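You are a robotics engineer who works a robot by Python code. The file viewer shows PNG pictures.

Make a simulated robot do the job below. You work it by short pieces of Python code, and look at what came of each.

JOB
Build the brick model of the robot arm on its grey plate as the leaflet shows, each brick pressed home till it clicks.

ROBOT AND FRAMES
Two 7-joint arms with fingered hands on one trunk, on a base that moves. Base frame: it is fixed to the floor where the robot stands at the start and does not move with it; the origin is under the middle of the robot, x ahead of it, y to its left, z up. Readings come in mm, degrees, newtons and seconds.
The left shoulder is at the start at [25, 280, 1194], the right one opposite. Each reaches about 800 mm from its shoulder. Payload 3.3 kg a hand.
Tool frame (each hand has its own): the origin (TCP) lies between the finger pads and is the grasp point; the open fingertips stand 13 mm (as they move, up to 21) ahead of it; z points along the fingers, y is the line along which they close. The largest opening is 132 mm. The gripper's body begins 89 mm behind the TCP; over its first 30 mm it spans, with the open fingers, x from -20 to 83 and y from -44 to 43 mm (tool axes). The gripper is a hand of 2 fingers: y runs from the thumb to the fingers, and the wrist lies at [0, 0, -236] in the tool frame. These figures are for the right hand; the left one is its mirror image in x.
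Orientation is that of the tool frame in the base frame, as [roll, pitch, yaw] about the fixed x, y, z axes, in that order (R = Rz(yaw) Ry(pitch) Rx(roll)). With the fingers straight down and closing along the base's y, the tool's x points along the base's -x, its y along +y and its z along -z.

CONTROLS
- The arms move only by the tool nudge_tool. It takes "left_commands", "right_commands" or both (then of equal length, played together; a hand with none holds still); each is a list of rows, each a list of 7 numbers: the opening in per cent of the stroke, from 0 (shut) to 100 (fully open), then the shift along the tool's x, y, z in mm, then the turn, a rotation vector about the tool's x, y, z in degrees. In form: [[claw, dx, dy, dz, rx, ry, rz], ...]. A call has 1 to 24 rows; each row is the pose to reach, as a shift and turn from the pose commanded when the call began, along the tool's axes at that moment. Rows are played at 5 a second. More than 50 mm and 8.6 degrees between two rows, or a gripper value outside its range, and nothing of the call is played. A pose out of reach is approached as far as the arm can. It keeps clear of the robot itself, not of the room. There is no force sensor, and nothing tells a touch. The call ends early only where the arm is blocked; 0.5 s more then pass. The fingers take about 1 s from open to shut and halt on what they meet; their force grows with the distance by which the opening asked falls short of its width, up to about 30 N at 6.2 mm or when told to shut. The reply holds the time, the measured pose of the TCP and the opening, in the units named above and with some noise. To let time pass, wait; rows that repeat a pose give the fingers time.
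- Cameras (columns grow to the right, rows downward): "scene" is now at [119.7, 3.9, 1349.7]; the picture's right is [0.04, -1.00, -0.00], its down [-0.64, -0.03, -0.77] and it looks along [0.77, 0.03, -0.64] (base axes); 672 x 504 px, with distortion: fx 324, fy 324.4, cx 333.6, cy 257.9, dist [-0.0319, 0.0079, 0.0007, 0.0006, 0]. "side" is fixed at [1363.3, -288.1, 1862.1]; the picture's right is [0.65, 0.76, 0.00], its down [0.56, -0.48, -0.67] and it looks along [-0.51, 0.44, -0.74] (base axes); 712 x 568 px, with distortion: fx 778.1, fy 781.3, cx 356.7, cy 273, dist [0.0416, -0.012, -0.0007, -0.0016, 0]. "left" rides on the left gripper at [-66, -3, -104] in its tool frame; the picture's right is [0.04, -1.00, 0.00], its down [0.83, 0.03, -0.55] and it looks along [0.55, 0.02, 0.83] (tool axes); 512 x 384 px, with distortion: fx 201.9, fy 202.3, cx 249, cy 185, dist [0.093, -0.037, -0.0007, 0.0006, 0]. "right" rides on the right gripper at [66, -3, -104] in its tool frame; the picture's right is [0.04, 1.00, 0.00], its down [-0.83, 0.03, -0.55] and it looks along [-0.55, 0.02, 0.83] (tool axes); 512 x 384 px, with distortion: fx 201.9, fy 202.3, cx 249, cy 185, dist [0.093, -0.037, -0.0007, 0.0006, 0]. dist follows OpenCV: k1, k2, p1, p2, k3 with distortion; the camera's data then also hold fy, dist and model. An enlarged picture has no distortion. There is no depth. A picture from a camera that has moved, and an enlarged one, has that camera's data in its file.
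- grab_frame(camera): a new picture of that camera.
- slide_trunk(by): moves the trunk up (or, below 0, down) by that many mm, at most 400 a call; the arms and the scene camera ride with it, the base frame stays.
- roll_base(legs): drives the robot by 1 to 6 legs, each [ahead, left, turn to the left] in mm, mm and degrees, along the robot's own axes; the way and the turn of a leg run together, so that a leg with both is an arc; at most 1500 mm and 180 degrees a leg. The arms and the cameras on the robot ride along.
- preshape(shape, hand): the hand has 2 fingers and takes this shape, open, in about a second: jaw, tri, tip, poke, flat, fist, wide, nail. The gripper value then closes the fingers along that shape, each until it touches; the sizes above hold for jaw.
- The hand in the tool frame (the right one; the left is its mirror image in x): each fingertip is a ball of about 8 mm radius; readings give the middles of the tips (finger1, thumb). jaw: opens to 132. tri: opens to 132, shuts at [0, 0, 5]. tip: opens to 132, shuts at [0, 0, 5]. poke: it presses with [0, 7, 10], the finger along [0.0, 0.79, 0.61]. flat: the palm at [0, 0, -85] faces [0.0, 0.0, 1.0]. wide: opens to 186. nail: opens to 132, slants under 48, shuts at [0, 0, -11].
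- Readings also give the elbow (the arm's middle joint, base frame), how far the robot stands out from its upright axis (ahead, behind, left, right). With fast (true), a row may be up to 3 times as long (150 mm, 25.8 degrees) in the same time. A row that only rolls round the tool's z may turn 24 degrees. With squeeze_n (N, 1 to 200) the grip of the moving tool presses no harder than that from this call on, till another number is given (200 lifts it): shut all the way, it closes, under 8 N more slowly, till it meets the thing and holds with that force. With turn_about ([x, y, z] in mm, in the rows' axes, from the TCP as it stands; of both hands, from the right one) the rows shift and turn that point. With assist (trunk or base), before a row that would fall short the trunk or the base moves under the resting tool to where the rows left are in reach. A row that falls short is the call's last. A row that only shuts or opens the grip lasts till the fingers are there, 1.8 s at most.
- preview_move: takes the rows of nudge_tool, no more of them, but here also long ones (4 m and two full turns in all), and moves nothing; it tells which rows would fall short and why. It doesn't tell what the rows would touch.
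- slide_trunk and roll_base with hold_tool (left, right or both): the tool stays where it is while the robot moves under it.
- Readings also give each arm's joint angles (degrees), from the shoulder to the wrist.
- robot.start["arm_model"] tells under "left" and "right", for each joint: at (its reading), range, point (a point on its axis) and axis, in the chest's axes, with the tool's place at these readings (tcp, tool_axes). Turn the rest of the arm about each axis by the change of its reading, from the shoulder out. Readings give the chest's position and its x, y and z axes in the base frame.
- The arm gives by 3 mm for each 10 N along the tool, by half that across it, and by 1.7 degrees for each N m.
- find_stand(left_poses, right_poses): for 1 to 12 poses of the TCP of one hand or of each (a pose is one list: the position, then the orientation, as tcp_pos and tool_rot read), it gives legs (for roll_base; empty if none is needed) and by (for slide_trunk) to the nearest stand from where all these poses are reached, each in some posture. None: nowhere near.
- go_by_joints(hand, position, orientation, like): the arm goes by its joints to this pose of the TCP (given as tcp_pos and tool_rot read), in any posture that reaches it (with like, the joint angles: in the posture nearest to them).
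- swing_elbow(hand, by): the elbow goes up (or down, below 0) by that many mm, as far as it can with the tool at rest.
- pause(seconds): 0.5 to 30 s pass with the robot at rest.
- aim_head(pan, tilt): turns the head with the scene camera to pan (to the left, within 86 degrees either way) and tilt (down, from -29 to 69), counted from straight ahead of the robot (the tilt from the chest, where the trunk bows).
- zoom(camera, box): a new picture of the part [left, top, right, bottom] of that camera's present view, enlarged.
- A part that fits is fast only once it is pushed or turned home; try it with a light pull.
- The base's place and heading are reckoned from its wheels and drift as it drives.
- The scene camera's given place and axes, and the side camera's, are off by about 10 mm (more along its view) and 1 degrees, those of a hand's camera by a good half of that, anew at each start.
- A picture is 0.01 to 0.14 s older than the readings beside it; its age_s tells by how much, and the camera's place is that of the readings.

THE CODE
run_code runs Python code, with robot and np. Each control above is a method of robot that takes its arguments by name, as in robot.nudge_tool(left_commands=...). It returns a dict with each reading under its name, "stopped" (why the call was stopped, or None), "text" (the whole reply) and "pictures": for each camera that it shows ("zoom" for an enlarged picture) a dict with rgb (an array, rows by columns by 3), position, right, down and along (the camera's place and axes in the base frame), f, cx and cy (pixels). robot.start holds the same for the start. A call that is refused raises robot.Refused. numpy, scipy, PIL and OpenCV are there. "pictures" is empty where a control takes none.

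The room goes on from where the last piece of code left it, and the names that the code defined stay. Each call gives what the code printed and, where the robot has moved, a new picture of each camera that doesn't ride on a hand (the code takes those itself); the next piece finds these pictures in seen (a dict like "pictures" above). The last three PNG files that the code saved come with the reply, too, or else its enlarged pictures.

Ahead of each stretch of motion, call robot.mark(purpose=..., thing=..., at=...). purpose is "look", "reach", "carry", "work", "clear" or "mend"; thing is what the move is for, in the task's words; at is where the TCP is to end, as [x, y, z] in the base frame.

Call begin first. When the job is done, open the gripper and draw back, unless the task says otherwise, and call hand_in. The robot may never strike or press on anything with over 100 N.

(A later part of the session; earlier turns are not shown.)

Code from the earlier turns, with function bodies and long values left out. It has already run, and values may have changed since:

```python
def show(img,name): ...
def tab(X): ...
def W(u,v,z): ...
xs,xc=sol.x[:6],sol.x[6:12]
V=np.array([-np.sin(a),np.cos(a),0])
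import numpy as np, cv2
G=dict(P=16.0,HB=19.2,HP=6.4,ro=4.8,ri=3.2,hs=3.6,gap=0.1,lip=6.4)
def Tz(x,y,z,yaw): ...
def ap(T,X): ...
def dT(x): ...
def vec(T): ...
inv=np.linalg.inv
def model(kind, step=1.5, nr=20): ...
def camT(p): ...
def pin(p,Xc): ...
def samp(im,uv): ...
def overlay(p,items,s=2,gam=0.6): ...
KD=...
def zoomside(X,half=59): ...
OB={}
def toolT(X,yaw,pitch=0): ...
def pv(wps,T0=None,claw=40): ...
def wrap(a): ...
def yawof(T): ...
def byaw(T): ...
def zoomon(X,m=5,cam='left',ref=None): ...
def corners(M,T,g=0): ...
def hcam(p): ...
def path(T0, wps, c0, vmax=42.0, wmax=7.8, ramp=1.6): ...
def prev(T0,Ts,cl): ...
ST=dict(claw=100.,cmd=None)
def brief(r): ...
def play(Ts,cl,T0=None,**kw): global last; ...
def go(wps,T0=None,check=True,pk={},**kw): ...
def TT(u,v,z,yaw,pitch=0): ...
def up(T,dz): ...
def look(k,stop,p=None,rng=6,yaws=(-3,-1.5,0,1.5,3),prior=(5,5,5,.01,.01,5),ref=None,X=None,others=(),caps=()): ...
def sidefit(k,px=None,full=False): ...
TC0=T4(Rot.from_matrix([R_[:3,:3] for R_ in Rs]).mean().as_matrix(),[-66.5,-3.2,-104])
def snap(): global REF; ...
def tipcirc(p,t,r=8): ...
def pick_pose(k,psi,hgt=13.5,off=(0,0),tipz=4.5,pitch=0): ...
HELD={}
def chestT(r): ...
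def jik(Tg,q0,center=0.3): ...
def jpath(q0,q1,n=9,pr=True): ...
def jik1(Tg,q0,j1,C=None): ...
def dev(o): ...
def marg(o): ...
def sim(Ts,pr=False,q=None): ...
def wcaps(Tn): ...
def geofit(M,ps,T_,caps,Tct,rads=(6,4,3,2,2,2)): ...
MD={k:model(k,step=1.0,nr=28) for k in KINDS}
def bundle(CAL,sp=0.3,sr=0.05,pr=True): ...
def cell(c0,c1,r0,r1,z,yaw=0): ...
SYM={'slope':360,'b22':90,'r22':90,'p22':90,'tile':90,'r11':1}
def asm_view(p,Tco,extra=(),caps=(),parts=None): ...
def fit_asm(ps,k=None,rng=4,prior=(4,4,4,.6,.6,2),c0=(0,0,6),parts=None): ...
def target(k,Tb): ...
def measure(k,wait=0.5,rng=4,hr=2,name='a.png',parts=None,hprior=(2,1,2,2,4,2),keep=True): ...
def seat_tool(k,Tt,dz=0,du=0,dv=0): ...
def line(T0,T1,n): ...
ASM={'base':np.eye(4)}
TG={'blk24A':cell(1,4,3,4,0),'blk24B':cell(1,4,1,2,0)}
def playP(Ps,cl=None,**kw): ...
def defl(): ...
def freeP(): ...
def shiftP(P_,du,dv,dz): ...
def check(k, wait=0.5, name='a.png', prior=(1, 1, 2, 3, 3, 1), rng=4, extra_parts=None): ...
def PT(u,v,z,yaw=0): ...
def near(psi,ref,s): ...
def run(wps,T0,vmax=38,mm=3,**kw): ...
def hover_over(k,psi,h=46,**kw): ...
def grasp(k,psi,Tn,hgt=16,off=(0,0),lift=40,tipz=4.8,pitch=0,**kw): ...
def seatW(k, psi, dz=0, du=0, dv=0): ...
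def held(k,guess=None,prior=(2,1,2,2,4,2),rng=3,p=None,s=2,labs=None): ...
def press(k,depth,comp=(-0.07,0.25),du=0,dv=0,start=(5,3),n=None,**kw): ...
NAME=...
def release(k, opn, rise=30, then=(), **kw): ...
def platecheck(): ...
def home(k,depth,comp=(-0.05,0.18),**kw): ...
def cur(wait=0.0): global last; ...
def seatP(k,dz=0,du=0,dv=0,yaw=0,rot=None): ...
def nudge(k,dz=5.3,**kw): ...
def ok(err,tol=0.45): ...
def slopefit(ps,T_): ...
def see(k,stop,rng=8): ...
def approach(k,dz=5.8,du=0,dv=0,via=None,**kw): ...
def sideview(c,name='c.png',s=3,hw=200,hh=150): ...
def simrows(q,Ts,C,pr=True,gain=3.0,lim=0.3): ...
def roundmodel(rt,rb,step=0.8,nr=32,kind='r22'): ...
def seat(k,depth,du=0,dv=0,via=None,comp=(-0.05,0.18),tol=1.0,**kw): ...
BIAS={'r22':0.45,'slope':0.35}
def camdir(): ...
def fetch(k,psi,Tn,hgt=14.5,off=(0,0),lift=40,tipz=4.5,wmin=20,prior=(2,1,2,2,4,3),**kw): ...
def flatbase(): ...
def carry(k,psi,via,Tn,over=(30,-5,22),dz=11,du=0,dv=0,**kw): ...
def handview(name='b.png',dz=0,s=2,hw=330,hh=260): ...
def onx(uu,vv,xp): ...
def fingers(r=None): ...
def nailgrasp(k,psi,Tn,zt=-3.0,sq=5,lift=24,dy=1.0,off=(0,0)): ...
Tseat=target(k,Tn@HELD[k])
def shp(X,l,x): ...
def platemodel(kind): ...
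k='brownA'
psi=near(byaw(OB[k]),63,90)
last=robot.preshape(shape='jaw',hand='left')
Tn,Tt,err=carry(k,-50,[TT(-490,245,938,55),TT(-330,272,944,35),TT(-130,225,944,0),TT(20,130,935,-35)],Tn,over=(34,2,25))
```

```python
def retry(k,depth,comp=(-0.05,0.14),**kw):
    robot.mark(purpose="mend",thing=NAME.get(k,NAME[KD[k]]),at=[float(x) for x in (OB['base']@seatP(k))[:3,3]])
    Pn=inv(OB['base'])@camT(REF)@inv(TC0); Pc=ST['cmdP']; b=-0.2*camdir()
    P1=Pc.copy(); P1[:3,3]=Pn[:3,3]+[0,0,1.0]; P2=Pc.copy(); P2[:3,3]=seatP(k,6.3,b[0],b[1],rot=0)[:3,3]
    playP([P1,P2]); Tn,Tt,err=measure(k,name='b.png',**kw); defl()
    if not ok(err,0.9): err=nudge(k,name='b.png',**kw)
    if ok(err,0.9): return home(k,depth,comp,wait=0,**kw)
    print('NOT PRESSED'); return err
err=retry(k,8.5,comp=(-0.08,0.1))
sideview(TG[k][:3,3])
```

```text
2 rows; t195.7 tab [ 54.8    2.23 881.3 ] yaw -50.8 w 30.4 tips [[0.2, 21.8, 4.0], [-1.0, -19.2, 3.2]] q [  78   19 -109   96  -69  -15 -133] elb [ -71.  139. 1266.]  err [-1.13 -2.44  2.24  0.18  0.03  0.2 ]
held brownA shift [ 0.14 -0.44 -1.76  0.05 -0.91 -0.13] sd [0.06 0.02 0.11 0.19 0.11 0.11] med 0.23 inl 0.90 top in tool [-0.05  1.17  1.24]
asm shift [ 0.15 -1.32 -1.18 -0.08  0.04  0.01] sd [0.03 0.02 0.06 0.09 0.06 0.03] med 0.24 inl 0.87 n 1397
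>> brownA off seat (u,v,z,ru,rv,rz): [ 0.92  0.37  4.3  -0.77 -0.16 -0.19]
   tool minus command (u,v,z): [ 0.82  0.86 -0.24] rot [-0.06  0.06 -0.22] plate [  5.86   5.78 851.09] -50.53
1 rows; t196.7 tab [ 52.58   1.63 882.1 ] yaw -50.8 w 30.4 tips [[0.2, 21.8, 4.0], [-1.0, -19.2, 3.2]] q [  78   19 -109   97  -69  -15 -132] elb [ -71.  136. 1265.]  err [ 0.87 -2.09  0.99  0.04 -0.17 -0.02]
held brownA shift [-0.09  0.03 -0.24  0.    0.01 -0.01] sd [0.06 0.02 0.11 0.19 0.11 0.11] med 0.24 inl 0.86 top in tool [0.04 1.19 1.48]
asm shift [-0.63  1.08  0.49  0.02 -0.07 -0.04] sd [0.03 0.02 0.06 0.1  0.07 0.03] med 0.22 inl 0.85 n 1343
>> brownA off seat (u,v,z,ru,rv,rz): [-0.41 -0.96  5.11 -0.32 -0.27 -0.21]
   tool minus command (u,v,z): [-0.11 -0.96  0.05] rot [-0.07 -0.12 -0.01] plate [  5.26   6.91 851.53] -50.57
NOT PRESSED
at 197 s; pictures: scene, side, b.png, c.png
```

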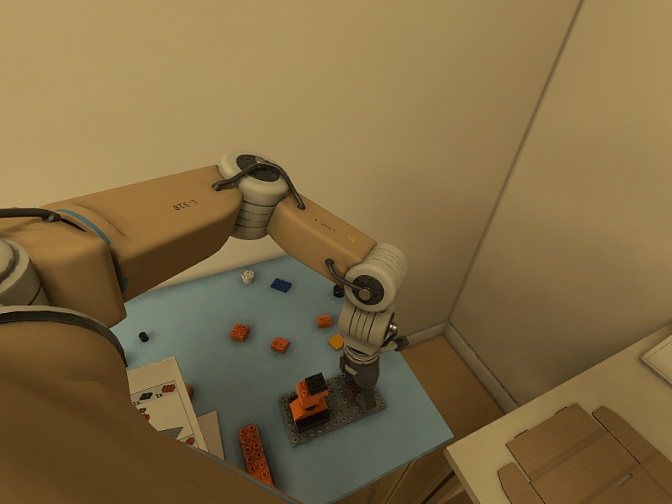

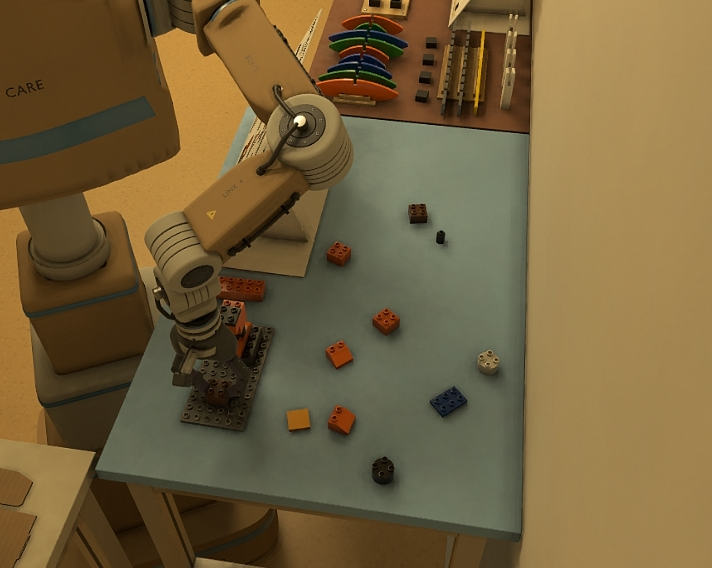

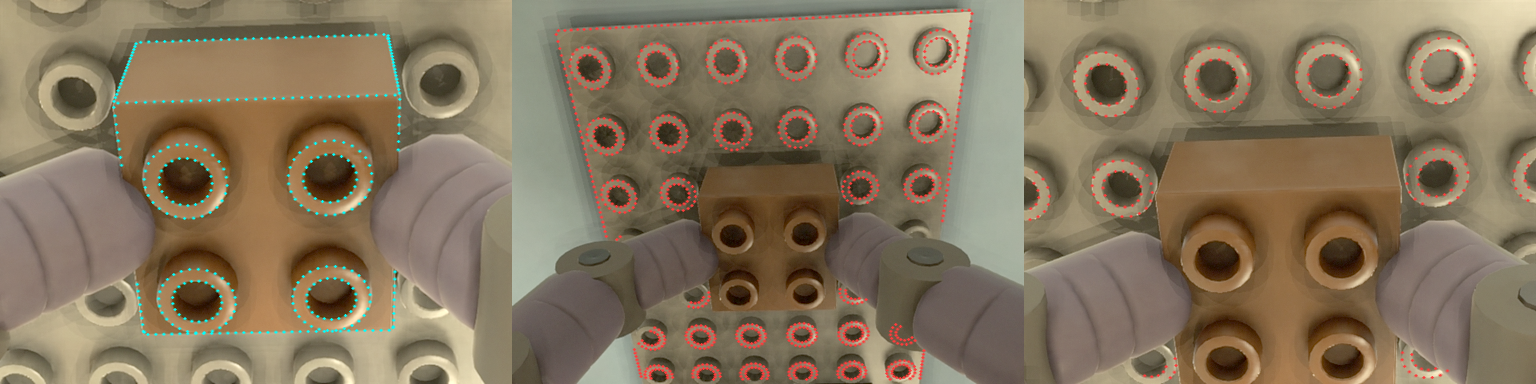

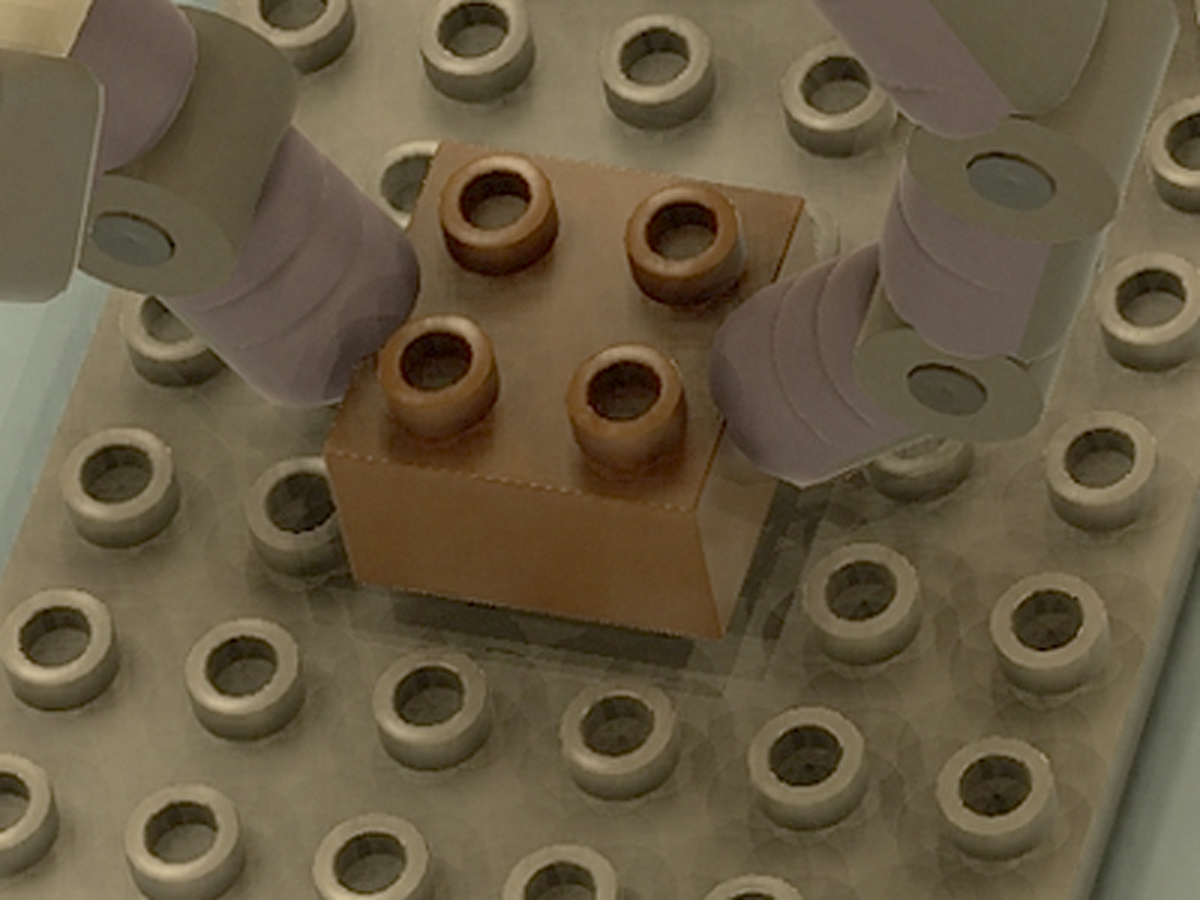

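```python
def press(k,depth,comp=(-0.07,0.25),du=0,dv=0,wig=0.8,gain=0.8,**kw):
    freeP(); e=(ST['cmdP']@HELD[k])[:3,3]-TG[k][:3,3]; du+=(1-gain)*(e[0]-du); dv+=(1-gain)*(e[1]-dv)
    robot.mark(purpose="work",thing=NAME.get(k,NAME[KD[k]]),at=[float(x) for x in (OB['base']@seatP(k))[:3,3]])
    R=[(4.6,0,0)]+([(3.3,wig,0),(2.9,0,wig),(2.5,-wig,0),(2.1,0,-wig),(1.0,0,0)] if wig else [(3,0,0)])
    z0=R[-1][0]; R+=[(z,0,0) for z in np.linspace(z0,-depth,int(np.ceil((depth+z0)/3.5))+1)[1:]]
    Ps=[seatP(k,z,du+a+comp[0]*max(0,min(2.8-z,depth))*0.85,dv+b+comp[1]*max(0,min(2.8-z,depth))*0.85) for z,a,b in R]
    return playP(Ps,**kw)
def home(k,depth,comp=(-0.05,0.18),wig=0.8,**kw):
    b=-0.2*camdir(); press(k,depth,comp,b[0],b[1],wig=wig); Tn,Tt,err=measure(k,hr=3,**kw); defl(); return err
err=home(k,8.5,(-0.08,0.12),wait=0)
sideview(TG[k][:3,3])
```

```text
9 rows; t199.3 tab [ 52.67   2.2  875.4 ] yaw -50.4 w 30.8 tips [[0.2, 21.8, 4.0], [-1.0, -19.2, 3.2]] q [  78   19 -109   95  -68  -16 -134] elb [ -71.  136. 1263.]  err [-0.5  -3.13 -5.39 -0.01  0.03 -0.25]
held brownA shift [ 0.18  0.05  1.41  0.14  0.48 -0.04] sd [0.07 0.02 0.11 0.18 0.15 0.11] med 0.21 inl 0.77 top in tool [-0.16  1.29  0.07]
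asm shift [ 0.67 -0.03 -0.87  0.05  0.04  0.13] sd [0.03 0.02 0.06 0.09 0.06 0.03] med 0.24 inl 0.87 n 1413
>> brownA off seat (u,v,z,ru,rv,rz): [-0.24 -0.03 -0.28 -0.21  0.1  -0.01]
   tool minus command (u,v,z): [ 0.57 -0.81  6.8 ] rot [-0.03 -0.11  0.03] plate [  5.93   6.77 850.7 ] -50.44
at 199 s; pictures: scene, side, a.png, c.png
```

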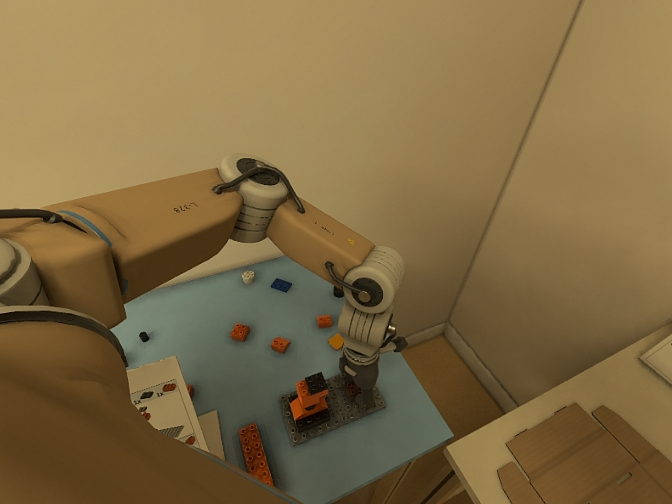

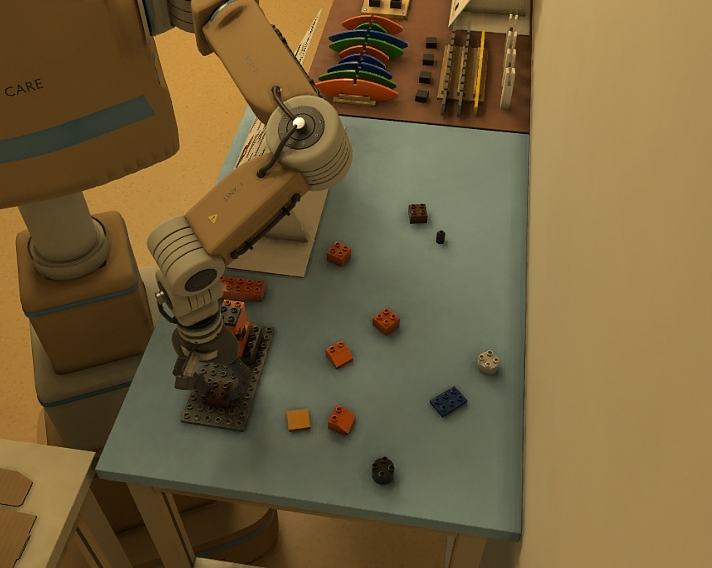

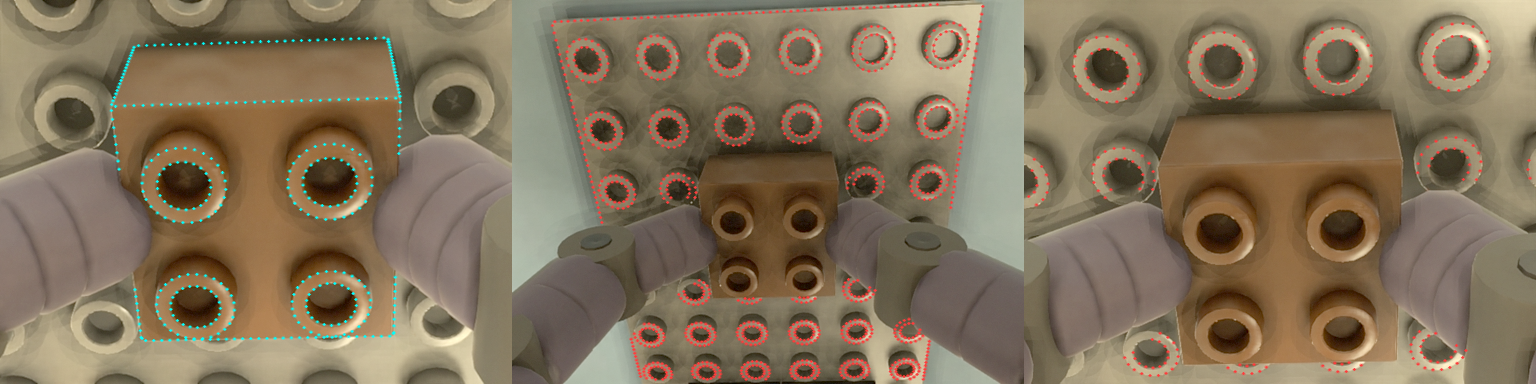

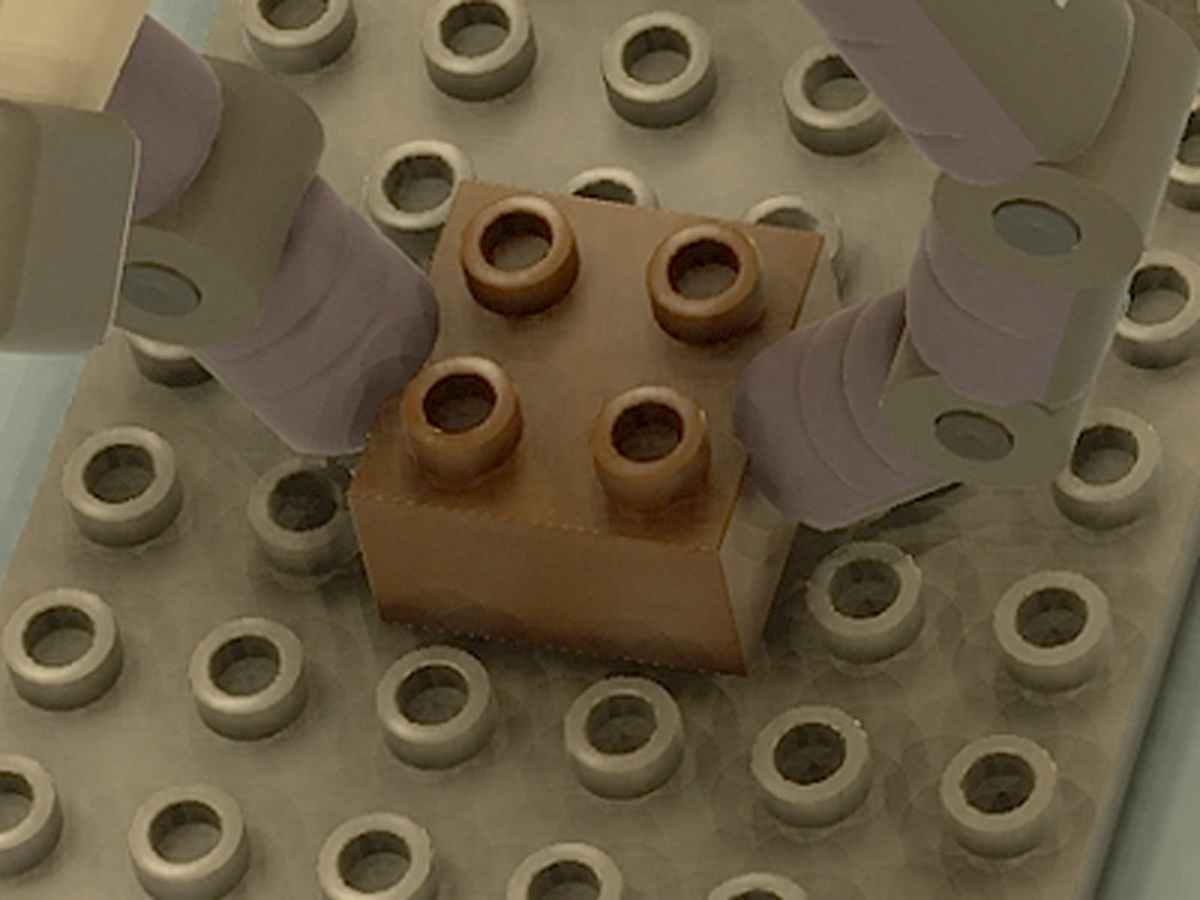

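```python
release(k,34,rise=30,then=[(TT(50,55,922,-45),38)])
k='brownB'; psi=near(byaw(OB[k]),54,90); print(psi,tab(OB[k][:3,3]))
robot.mark(purpose="reach",thing=NAME[k],at=[float(x) for x in pick_pose(k,psi)[:3,3]])
r=run([(TT(10,145,936,-28),38),(TT(-130,225,942,5),38),(TT(-290,262,940,38),38),(hover_over(k,psi,hgt=14.5),38)],ST['cmd'])
Tn=see(k,20)
```

```text
release plan [ 85.  42.  38.  44.  13. 100.  37.] None
8 rows; t202.0 tab [ 48.77  53.32 923.3 ] yaw -44.9 w 50.7 tips [[0.7, 32.8, 5.2], [0.0, -32.8, 3.7]] q [  85   28 -107   99  -71   -8 -133] elb [ -98.  173. 1299.]  err [ 1.35 -1.58 -1.3   0.    0.2  -0.1 ]
53.596134189672775 [-385.8   259.08  849.  ]
plan 16 rows, margins [ 80.  31.  28.  33.  14. 107.  37.] res 0.1 elbow 1300.0 end [  88.  116. -119.  103.  -59.   -6. -120.] None
16 rows; t206.3 tab [-387.45  256.6   915.2 ] yaw 53.7 w 50.8 tips [[0.7, 32.8, 5.2], [0.0, -32.8, 3.7]] q [  83  116 -117  105  -58   -6 -118] elb [-506.  132. 1333.]  err [ 2.05  2.17 -1.2  -0.3  -0.1  -0.1 ]
pose err [ 0.76  1.06 -1.03 -0.28 -0.07 -0.14]
brownB at [-387.2   257.17  849.63] yaw 53.52 moved [-2.36 -0.18  0.63] med 0.31 inl 0.62
at 207 s; pictures: scene, side, c.png
```

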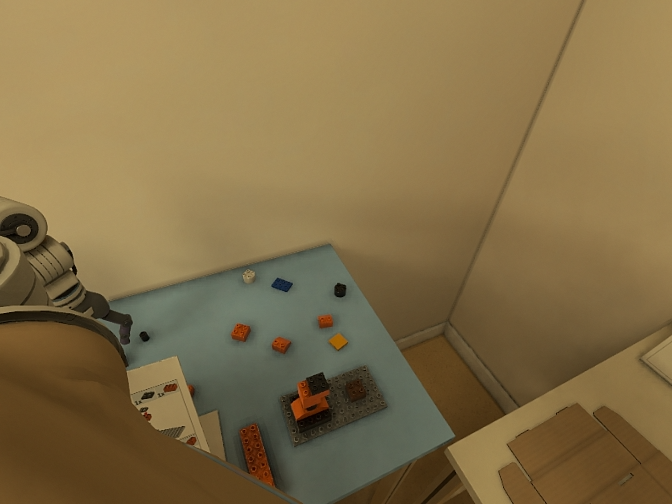

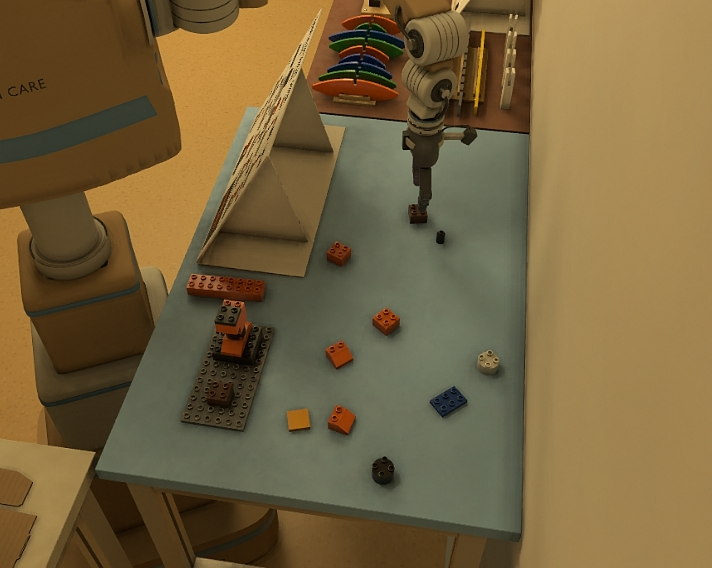

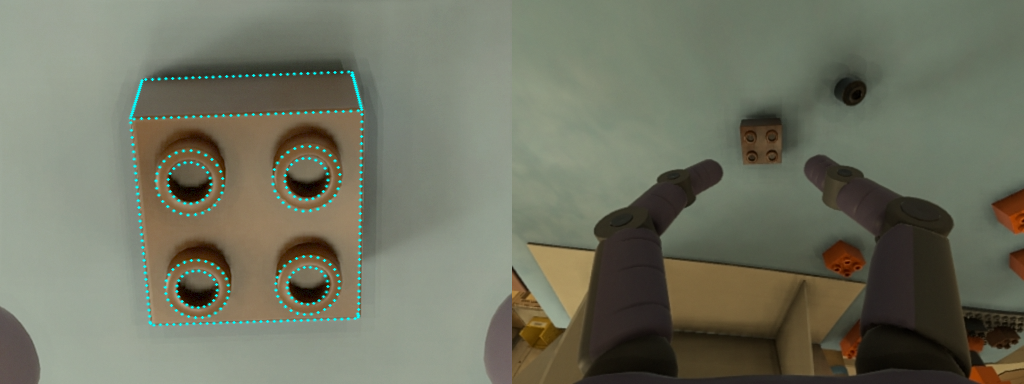

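```python
OB['blk11'],_=look('blk11',20,ref=REF,rng=6,yaws=(0,),prior=(5,5,2,.01,.01,.01))
OB['base']=Tz(*W(5.6,6.7,851.0),-50.45)
Tn=fetch(k,near(byaw(OB[k]),54,90),Tn,hgt=14.5)
Tn,Tt,err=carry(k,-50,[TT(-300,255,940,36),TT(-130,222,944,2),TT(20,130,940,-35)],Tn,over=(30,2,25))
def seat(k,depth,du=0,dv=0,via=None,comp=(-0.05,0.18),tol=1.3,wig=0.8,**kw):
    err=approach(k,du=du,dv=dv,via=via,name='b.png',**kw)
    if not ok(err,tol): err=nudge(k,name='b.png',**kw)
    if ok(err,tol): return home(k,depth,comp,wig=wig,wait=0,**kw)
    print('NOT PRESSED'); return err
assert np.abs(err[:2]).max()<5 and ST['inl']>0.6
err=seat(k,8.5,comp=(-0.08,0.12)); sideview(TG[k][:3,3])
```

```text
blk11 at [-333.    305.12  850.86] yaw 1.58 moved [-1.6   0.11  1.86] med 0.27 inl 0.55
grasp plan [ 84.  32.  16.  39.  27. 109.  53.] None
10 rows; t210.7 tab [-387.45  255.68  908.4 ] yaw 53.6 w 28.7 tips [[0.7, 20.2, 3.7], [-0.1, -21.4, 3.9]] q [  85  116 -120  104  -55   -6 -119] elb [-505.  137. 1333.]  err [ 1.4   0.58  0.23  0.3  -0.3  -0.08]
held brownB shift [ 0.42 -0.25  1.89 -0.24  0.75  0.02] sd [0.05 0.02 0.1  0.19 0.1  0.12] med 0.22 inl 0.83 top in tool [-0.42 -0.25 -2.09]
plan 18 rows, margins [ 82.  33.  30.  31.  13. 104.  34.] res 0.1 elbow 1288.0 end [  83.   20. -110.   98.  -68.  -11. -131.] None
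18 rows; t215.2 tab [ 50.49   3.81 902.9 ] yaw -50.7 w 28.7 tips [[0.7, 20.2, 3.7], [1.0, -21.3, 2.7]] q [  80   21 -107  100  -70  -14 -132] elb [ -78.  143. 1279.]  err [ 2.69 -2.37  1.76  0.14 -0.15  0.23]
held brownB shift [ 0.28  0.08 -0.03 -0.01 -0.17 -0.12] sd [0.06 0.02 0.11 0.21 0.12 0.12] med 0.28 inl 0.83 top in tool [-0.7  -0.17 -2.06]
asm shift [-0.6   0.82 -0.79  0.14 -0.04  0.07] sd [0.03 0.03 0.07 0.09 0.08 0.03] med 0.25 inl 0.82 n 1631
>> brownB off seat (u,v,z,ru,rv,rz): [-1.52 -1.16  9.74 -0.31 -0.19 -0.37]
2 rows; t216.5 tab [ 51.93   3.64 899.1 ] yaw -50.7 w 28.7 tips [[0.7, 20.2, 3.7], [1.0, -21.3, 2.7]] q [  80   21 -107   99  -70  -14 -132] elb [ -78.  146. 1277.]  err [ 0.04 -3.29 -0.36 -0.02  0.    0.42]
held brownB shift [-0.04 -0.04 -0.08 -0.48 -0.08  0.13] sd [0.06 0.02 0.11 0.2  0.11 0.11] med 0.26 inl 0.88 top in tool [-0.66 -0.21 -1.98]
asm shift [ 0.92 -0.3   0.75  0.07  0.01  0.06] sd [0.03 0.03 0.07 0.09 0.08 0.03] med 0.25 inl 0.83 n 1554
>> brownB off seat (u,v,z,ru,rv,rz): [-0.7  -0.31  6.12 -0.83 -0.26 -0.25]
   tool minus command (u,v,z): [-0.44 -0.09  0.4 ] rot [-0.03 -0.   -0.37] plate [  5.95   7.2  850.94] -50.32
9 rows; t219.0 tab [ 50.87   4.41 890.6 ] yaw -50.2 w 29.6 tips [[0.7, 20.2, 3.7], [0.7, -20.3, 2.6]] q [  79   20 -108   97  -70  -14 -133] elb [ -75.  142. 1272.]  err [ 1.3  -3.03 -5.38 -0.01  0.2  -0.15]
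held brownB shift [-0.14  0.06  1.18 -0.26  0.71 -0.06] sd [0.06 0.02 0.11 0.18 0.11 0.11] med 0.27 inl 0.81 top in tool [-0.53 -0.14 -3.17]
asm shift [-1.21 -0.89  0.98 -0.02  0.12 -0.01] sd [0.03 0.03 0.06 0.09 0.07 0.03] med 0.24 inl 0.85 n 1513
>> brownB off seat (u,v,z,ru,rv,rz): [-0.67 -0.17 -0.75 -0.52  0.59  0.13]
   tool minus command (u,v,z): [ 0.67 -0.95  6.57] rot [-0.02  0.14  0.2 ] plate [  4.67   6.32 852.01] -50.33
at 219 s; pictures: scene, side, b.png, a.png, c.png
```

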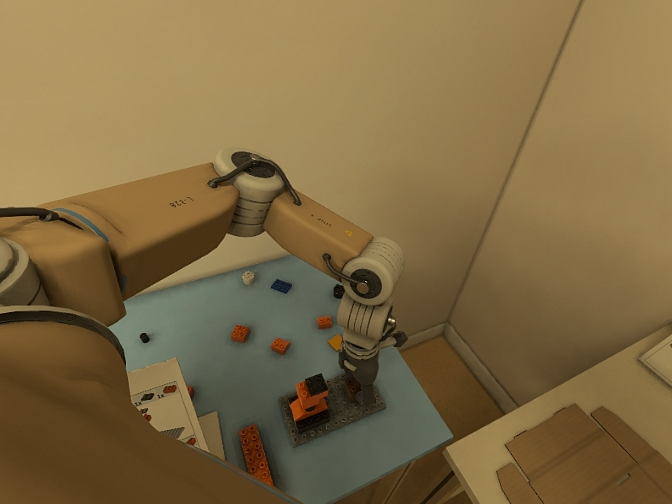

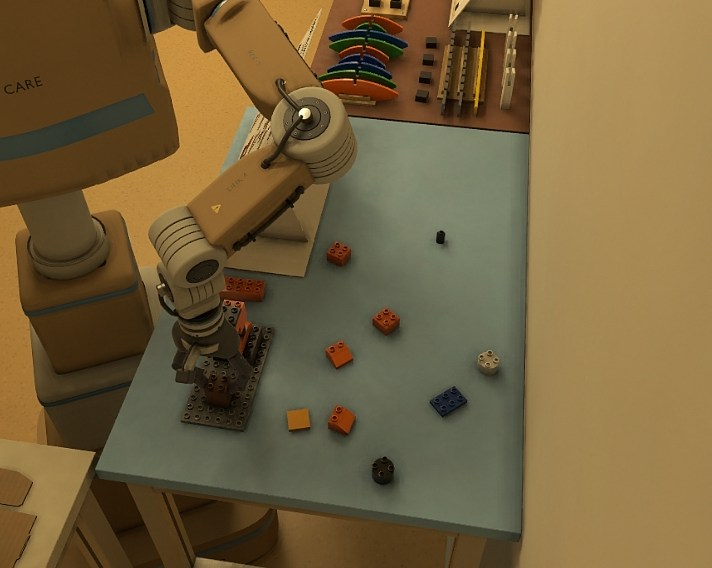

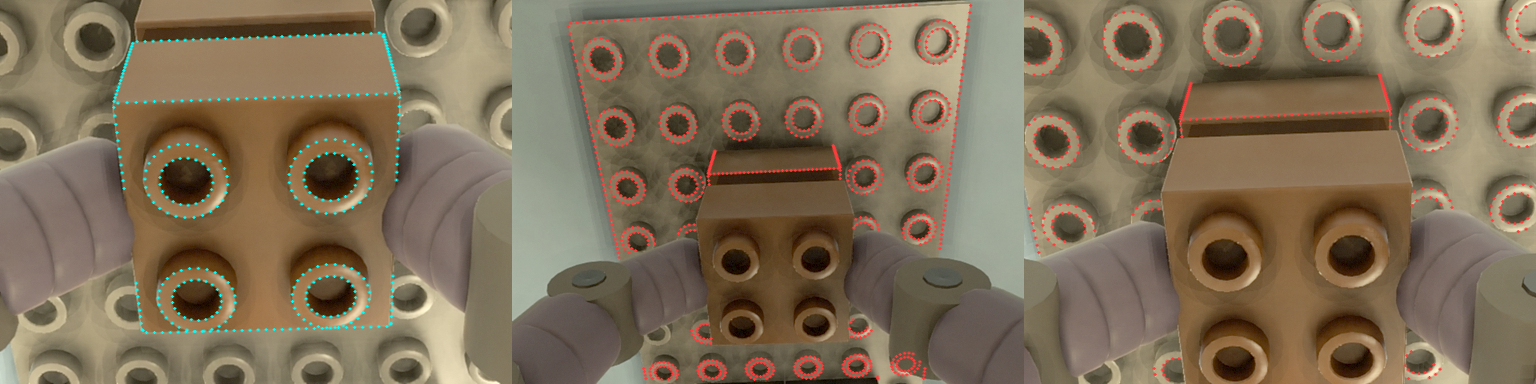

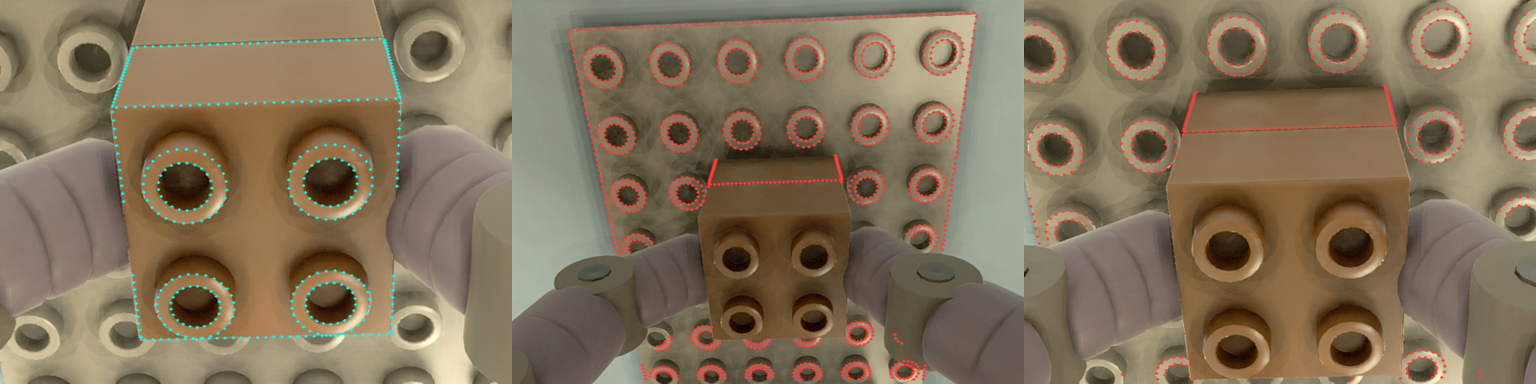

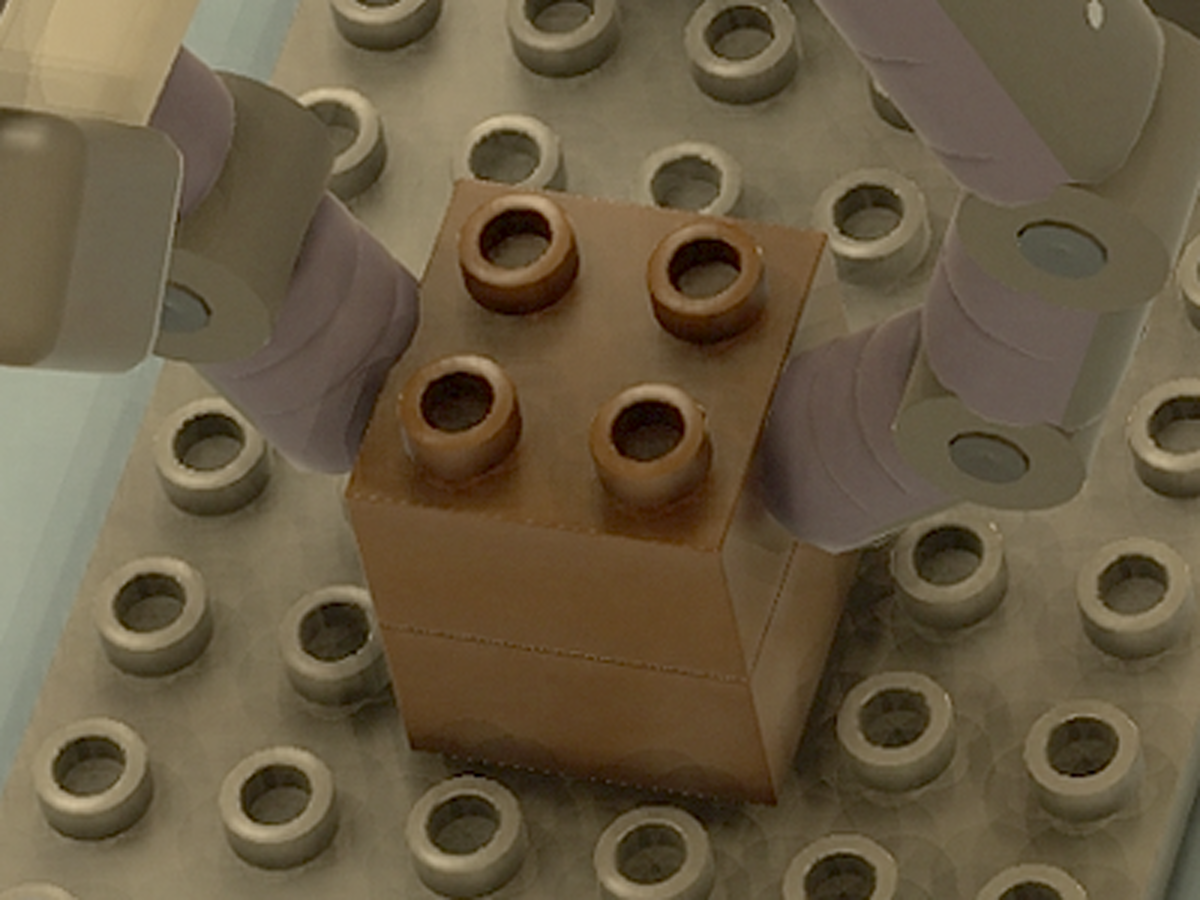

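```python
q_save=last['left_joint angles']
def trialseq(legs,T_,q=None):
    for L in legs:
        Ts,cl=path(T_,[(t,0) for t in L],0,vmax=38); o=sim(Ts,q=q); q=o[-1,:7]; T_=L[-1]; print('  ',q.round(),marg(o),len(Ts))
    return q,T_
T_=OB['base']@ST['cmdP']
print(tab(OB['white'][:3,3]),byaw(OB['white']),tab(OB['blue'][:3,3]),byaw(OB['blue']),tab(OB['roundB'][:3,3]),byaw(OB['roundB']))
for psi,pit,pp in ((40.5,25,-1.2),(40.5,20,-1.2),(81.3,20,-50.4)):
    print('white',psi,pit); Tg=pick_pose('white',psi,14.5,pitch=pit)
    trialseq([[up(T_,30),TT(50,60,935,-40),TT(20,250,930,(psi-50)/2+20,pit*.7),up(Tg,46),Tg],[up(Tg,40),TT(20,200,940,(psi+pp)/2,pit),TT(53,25,945,pp,pit),TT(53,7,910,pp,pit)]],T_)
for psi,pit,pp in ((-5.5,15,-50.4),(-5.5,20,-50.4)):
    print('roundB',psi,pit); Tg=pick_pose('roundB',psi,14.5,pitch=pit)
    trialseq([[up(T_,60),TT(80,80,950,-35,8),up(Tg,46),Tg],[up(Tg,40),TT(90,120,960,(psi+pp)/2,pit),TT(53,25,970,pp,pit),TT(53,7,935,pp,pit)]],T_)
print('blue'); Tg=toolT(OB['blue'][:3,3]+[0,0,-5],83.7)
trialseq([[up(T_,45),TT(50,100,940,-30),TT(20,250,930,40),up(Tg,55)],[Tg]],T_)
```

```text
[-70.14 403.43 849.  ] 81.24650490287831 [  4.15 348.11 850.  ] 83.86607562657372 [136.39 267.28 849.  ] 84.46590184973033
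white 40.5 25
   [  73.   53. -111.   65.  -48.  -20. -104.] (array([84., 44., 36., 43., 11., 91., 39.]), np.float64(0.1), np.float64(1266.0)) 18
   [  84.    6. -122.  112.  -79.  -38.  -48.] (array([83., 29., 25., 26.,  0., 77., 69.]), np.float64(0.1), np.float64(1273.0)) 15
white 40.5 20
   [  73.   53. -110.   60.  -50.  -12. -107.] (array([84., 44., 37., 43., 11., 97., 39.]), np.float64(0.1), np.float64(1267.0)) 18
   [  84.   11. -118.  111.  -76.  -33.  -57.] (array([83., 34., 29., 28.,  3., 82., 65.]), np.float64(0.1), np.float64(1274.0)) 15
white 81.3 20
   [  71.   25. -141.   16.  -55.   27.  -64.] (array([84., 44.,  6., 13., 11., 88., 39.]), np.float64(0.1), np.float64(1222.0)) 21
   [  77.   34. -109.  118.  -55.  -37. -135.] (array([86., 49., 15., 14.,  8., 78., 37.]), np.float64(0.1), np.float64(1232.0)) 21
roundB -5.5 15
   [  75.   23. -111.   42.  -50.    1. -140.] (array([ 83.,  44.,  36.,  40.,  10., 102.,  32.]), np.float64(0.1), np.float64(1253.0)) 12
   [  83.   31. -108.  118.  -64.  -28. -127.] (array([81., 48., 36., 23., 17., 87., 33.]), np.float64(0.1), np.float64(1261.0)) 12
roundB -5.5 20
   [  75.   29. -110.   54.  -46.  -10. -137.] (array([ 83.,  44.,  37.,  40.,  10., 102.,  35.]), np.float64(0.1), np.float64(1254.0)) 12
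   [  82.   34. -109.  122.  -60.  -35. -129.] (array([83., 53., 38., 19., 21., 80., 36.]), np.float64(0.1), np.float64(1262.0)) 12
blue
   [  77.   26. -131.   18.  -58.   39.  -68.] (array([83., 44., 16., 16., 10., 76., 39.]), np.float64(0.1), np.float64(1255.0)) 21
   [  70.   25. -147.   17.  -35.   47.  -46.] (array([ 94.,  48.,   0.,  15.,  28.,  68., 107.]), np.float64(5.6), np.float64(1195.0)) 4
at 219 s; pictures: none, as the robot has not moved
```

```python
import inspect
for o in OB: print(o,KD.get(o),tab(OB[o][:3,3]),'%.1f'%byaw(OB[o]), TG[o][:3,3] if o in TG else '')
print(SYM,BIAS,NAME)
```

```text
brownA b22 [-586.89  208.96  851.67] 63.5 [48.   0.   6.4]
or22A b22 [-517.06  235.43  850.6 ] 51.3 [-48.   0.  64.]
blk24A b24 [-46.27  19.48 897.87] -49.6 [-48.   16.    6.4]
slopeA slope [-392.85  177.27  851.35] -53.6 [-32.    0.   25.6]
brownB b22 [-387.2   257.17  849.63] 53.5 [48.   0.  25.6]
blk24B b24 [-428.24  356.66  850.8 ] 39.3 [-48.  -16.    6.4]
blk11 r11 [-333.    305.12  850.86] 1.6 [ 56.  -8. 128.]
or22B b22 [-263.45  133.12  849.  ] 18.5 [48.   0.  89.6]
slopeB slope [-262.94  287.34  850.54] -69.4 [-64.    0.   25.6]
or23 b23 [-281.41  380.75  849.77] 175.2 [-40.    0.   83.2]
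or28 b28 [-156.34  -43.75  850.  ] 42.5 [  0.    0.  108.8]
blkpl p22 [-151.8   155.34  850.69] 31.5 [-32.    0.  102.4]
or22C b22 [-127.86  234.43  849.39] 3.5 [-16.   0. 128.]
slopeC slope [-49.9  170.25 850.  ] -6.0 [-48.   0. 128.]
white r22 [-70.14 403.43 849.  ] 81.2 [48.   0.  44.8]
blue p23 [  4.15 348.11 850.  ] 83.9 [40.  0. 64.]
yellow tile [ 72.33 129.86 850.  ] 58.9 [-16.    0.  147.2]
slopeD slope [ 65.84 194.67 850.  ] 27.7 [ 16.   0. 128.]
roundA r22 [137.37 128.73 849.08] 31.4 [-48.    0.   44.8]
roundB r22 [136.39 267.28 849.  ] 84.5 [48.   0.  70.4]
base base [  4.67   6.32 852.01] -50.3 
blk24A_t b24 [-531.08  316.08  851.  ] 63.1 
or22C_0 b22 [-152.66  316.4   850.  ] 18.5 
{'slope': 360, 'b22': 90, 'r22': 90, 'p22': 90, 'tile': 90, 'r11': 1} {'r22': 0.45, 'slope': 0.35, 'p22': 0.05, 'p23': 0.05, 'tile': 0.05} {'b24': 'black 2x4 brick', 'slope': 'orange slope brick', 'b22': 'orange 2x2 brick', 'brownA': 'brown 2x2 brick', 'brownB': 'brown 2x2 brick', 'b23': 'orange 2x3 brick', 'b28': 'orange 2x8 brick', 'r22': 'black round brick', 'white': 'white round brick', 'p22': 'black 2x2 plate', 'p23': 'blue 2x3 plate', 'tile': 'yellow tile', 'r11': 'small black round brick'}
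at 219 s; pictures: none, as the robot has not moved
```

```python
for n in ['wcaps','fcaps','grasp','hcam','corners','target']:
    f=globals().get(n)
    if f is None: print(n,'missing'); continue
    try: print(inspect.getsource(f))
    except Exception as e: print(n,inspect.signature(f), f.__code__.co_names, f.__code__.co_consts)
Tn=snap(); 
for A,B,r_ in wcaps(Tn): print(ap(inv(Tn),A).round(1),ap(inv(Tn),B).round(1),r_)
print(last['left_grip_width'], last['left_joint angles'])
```

```text
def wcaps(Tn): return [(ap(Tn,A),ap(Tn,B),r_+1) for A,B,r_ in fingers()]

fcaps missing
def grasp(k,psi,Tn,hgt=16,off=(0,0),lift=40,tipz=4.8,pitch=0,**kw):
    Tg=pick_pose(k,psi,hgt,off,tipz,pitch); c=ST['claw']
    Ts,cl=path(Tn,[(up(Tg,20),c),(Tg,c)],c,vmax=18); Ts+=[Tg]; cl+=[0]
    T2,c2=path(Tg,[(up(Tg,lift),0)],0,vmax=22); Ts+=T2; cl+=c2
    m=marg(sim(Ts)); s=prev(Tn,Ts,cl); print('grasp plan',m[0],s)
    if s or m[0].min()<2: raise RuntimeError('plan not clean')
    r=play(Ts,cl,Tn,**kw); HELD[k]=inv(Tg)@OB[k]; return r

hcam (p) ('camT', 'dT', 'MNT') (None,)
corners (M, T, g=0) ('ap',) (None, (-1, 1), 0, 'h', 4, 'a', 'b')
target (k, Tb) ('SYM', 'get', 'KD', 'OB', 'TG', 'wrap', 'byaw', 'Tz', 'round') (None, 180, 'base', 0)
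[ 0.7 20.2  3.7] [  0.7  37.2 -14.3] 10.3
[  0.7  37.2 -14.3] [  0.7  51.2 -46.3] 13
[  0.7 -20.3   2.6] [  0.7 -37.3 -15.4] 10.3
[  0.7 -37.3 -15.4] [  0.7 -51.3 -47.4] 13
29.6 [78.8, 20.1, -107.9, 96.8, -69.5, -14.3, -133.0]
at 219 s; pictures: none, as the robot has not moved
```

```python
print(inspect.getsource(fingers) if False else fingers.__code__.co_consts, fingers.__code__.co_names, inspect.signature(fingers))
def handpts(w=32):
    # rough skin points of the left hand in the tool frame, opening w
    pts=[]
    def cap(A,B,r):
        for t in np.linspace(0,1,7): pts.append(np.r_[np.array(A)*(1-t)+np.array(B)*t,r])
    g=(w-29.6)/2
    for s in(-1,1):
        cap([0,s*(20+g+3),3.5],[0,s*(37+g),-15],9.5); cap([0,s*(37+g),-15],[0,s*(56+g*0.6),-47],12); cap([0,s*(56+g*0.6),-47],[0,s*35,-95],13)
    for x in np.linspace(-78,15,7):
        for y in np.linspace(-39,39,5):
            for z in(-94,-115): pts.append([x,y,z,5])
    cap([0,0,-150],[0,0,-236],50)
    return np.array(pts)
def clear(T,w=32,skip=(),asm=None):
    H=handpts(w); B=OB['base']; X=ap(inv(B)@T,H[:,:3]); out=[]
    for o in (ASM if asm is None else asm):
        if o=='base' or o in skip: continue
        M=MD[KD[o]]; Y=ap(inv(TG[o]),X); d=np.abs(Y-[0,0,(M['h']+4.4)/2])-[M['a'],M['b'],(M['h']+4.4)/2]
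        out.append((round(float((np.linalg.norm(np.maximum(d,0),axis=1)+np.minimum(d.max(1),0)-H[:,3]).min()),1),o))
    return sorted(out)[:3]
def wallgap(T,w=50):
    H=handpts(w); X=ap(T,H[:,:3]); t=np.array([tab(x) for x in X]); return round(float(458-(t[:,1]+H[:,3]).max()),1),round(float((t[:,2]-H[:,3]).min()-851),1)
k2='white'
for psi,pt in((40.5,22),(40.5,25),(30,22),(20,20),(-5,15),(-5,22)):
    Tg=pick_pose(k2,psi,14.5,(0,0),4.5,pt); HELD[k2]=inv(Tg)@OB[k2]
    for pp in (psi-41.5,psi-41.5-90):
        Ts_=seatW(k2,pp); print(psi,pt,'wall/table',wallgap(Tg),'place yaw %.1f'%pp,clear(Ts_,45,skip=('brownA','brownB')))
```

```text
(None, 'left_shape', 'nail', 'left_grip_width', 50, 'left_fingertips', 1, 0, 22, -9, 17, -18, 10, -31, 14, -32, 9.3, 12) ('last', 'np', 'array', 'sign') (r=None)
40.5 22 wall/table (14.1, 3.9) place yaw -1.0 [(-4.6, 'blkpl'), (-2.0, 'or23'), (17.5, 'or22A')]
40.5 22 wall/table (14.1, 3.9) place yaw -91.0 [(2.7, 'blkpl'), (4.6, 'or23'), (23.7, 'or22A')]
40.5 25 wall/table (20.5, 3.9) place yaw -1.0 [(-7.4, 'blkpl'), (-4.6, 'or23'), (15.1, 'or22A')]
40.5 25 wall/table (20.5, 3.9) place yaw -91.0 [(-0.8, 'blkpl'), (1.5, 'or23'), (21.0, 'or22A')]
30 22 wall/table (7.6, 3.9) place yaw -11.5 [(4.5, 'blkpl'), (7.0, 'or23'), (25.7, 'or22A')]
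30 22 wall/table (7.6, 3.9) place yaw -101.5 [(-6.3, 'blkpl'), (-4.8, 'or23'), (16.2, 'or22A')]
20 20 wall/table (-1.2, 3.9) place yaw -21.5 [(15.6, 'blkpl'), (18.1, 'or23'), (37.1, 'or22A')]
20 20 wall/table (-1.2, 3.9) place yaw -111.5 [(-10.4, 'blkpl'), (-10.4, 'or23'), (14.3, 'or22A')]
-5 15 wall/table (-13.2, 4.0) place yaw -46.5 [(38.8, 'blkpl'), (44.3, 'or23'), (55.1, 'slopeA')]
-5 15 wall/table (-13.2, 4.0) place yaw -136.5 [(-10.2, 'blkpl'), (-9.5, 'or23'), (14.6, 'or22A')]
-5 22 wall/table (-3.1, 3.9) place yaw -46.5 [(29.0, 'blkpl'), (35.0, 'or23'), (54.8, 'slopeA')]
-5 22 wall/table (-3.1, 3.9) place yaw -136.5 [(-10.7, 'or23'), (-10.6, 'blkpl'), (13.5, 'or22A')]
at 219 s; pictures: none, as the robot has not moved
```

```python
Tn=snap(); Xs=ap(Tn,[[-20,0,-80]])[0]; p=zoomside(Xs)
Tcw=inv(camT(p)@dT(xs))
u,v=pin(p,ap(Tcw,[Xs]))[0].astype(int); print(u,v,p['rgb'].shape)
p2=robot.zoom(camera='side',box=[130,230,330,430])['pictures']['zoom']; Tcw=inv(camT(p2)@dT(xs))
Tn2=Tn.copy(); Tn2[:3,3]-=np.array([4,0,0])+3.5*V
box=[]
for x in np.linspace(-83,20,30):
    for y in(-44,44):
        for z in(-89,-119): box.append([x,y,z])
for y in np.linspace(-44,44,30):
    for x in(-83,20):
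        for z in(-89,-119): box.append([x,y,z])
show(overlay(p2,[(ap(Tcw@Tn2,np.array(box)),(0,255,255))],s=1),'a.png')
```

```text
355 287 (571, 712, 3)
at 219 s; pictures: a.png
```

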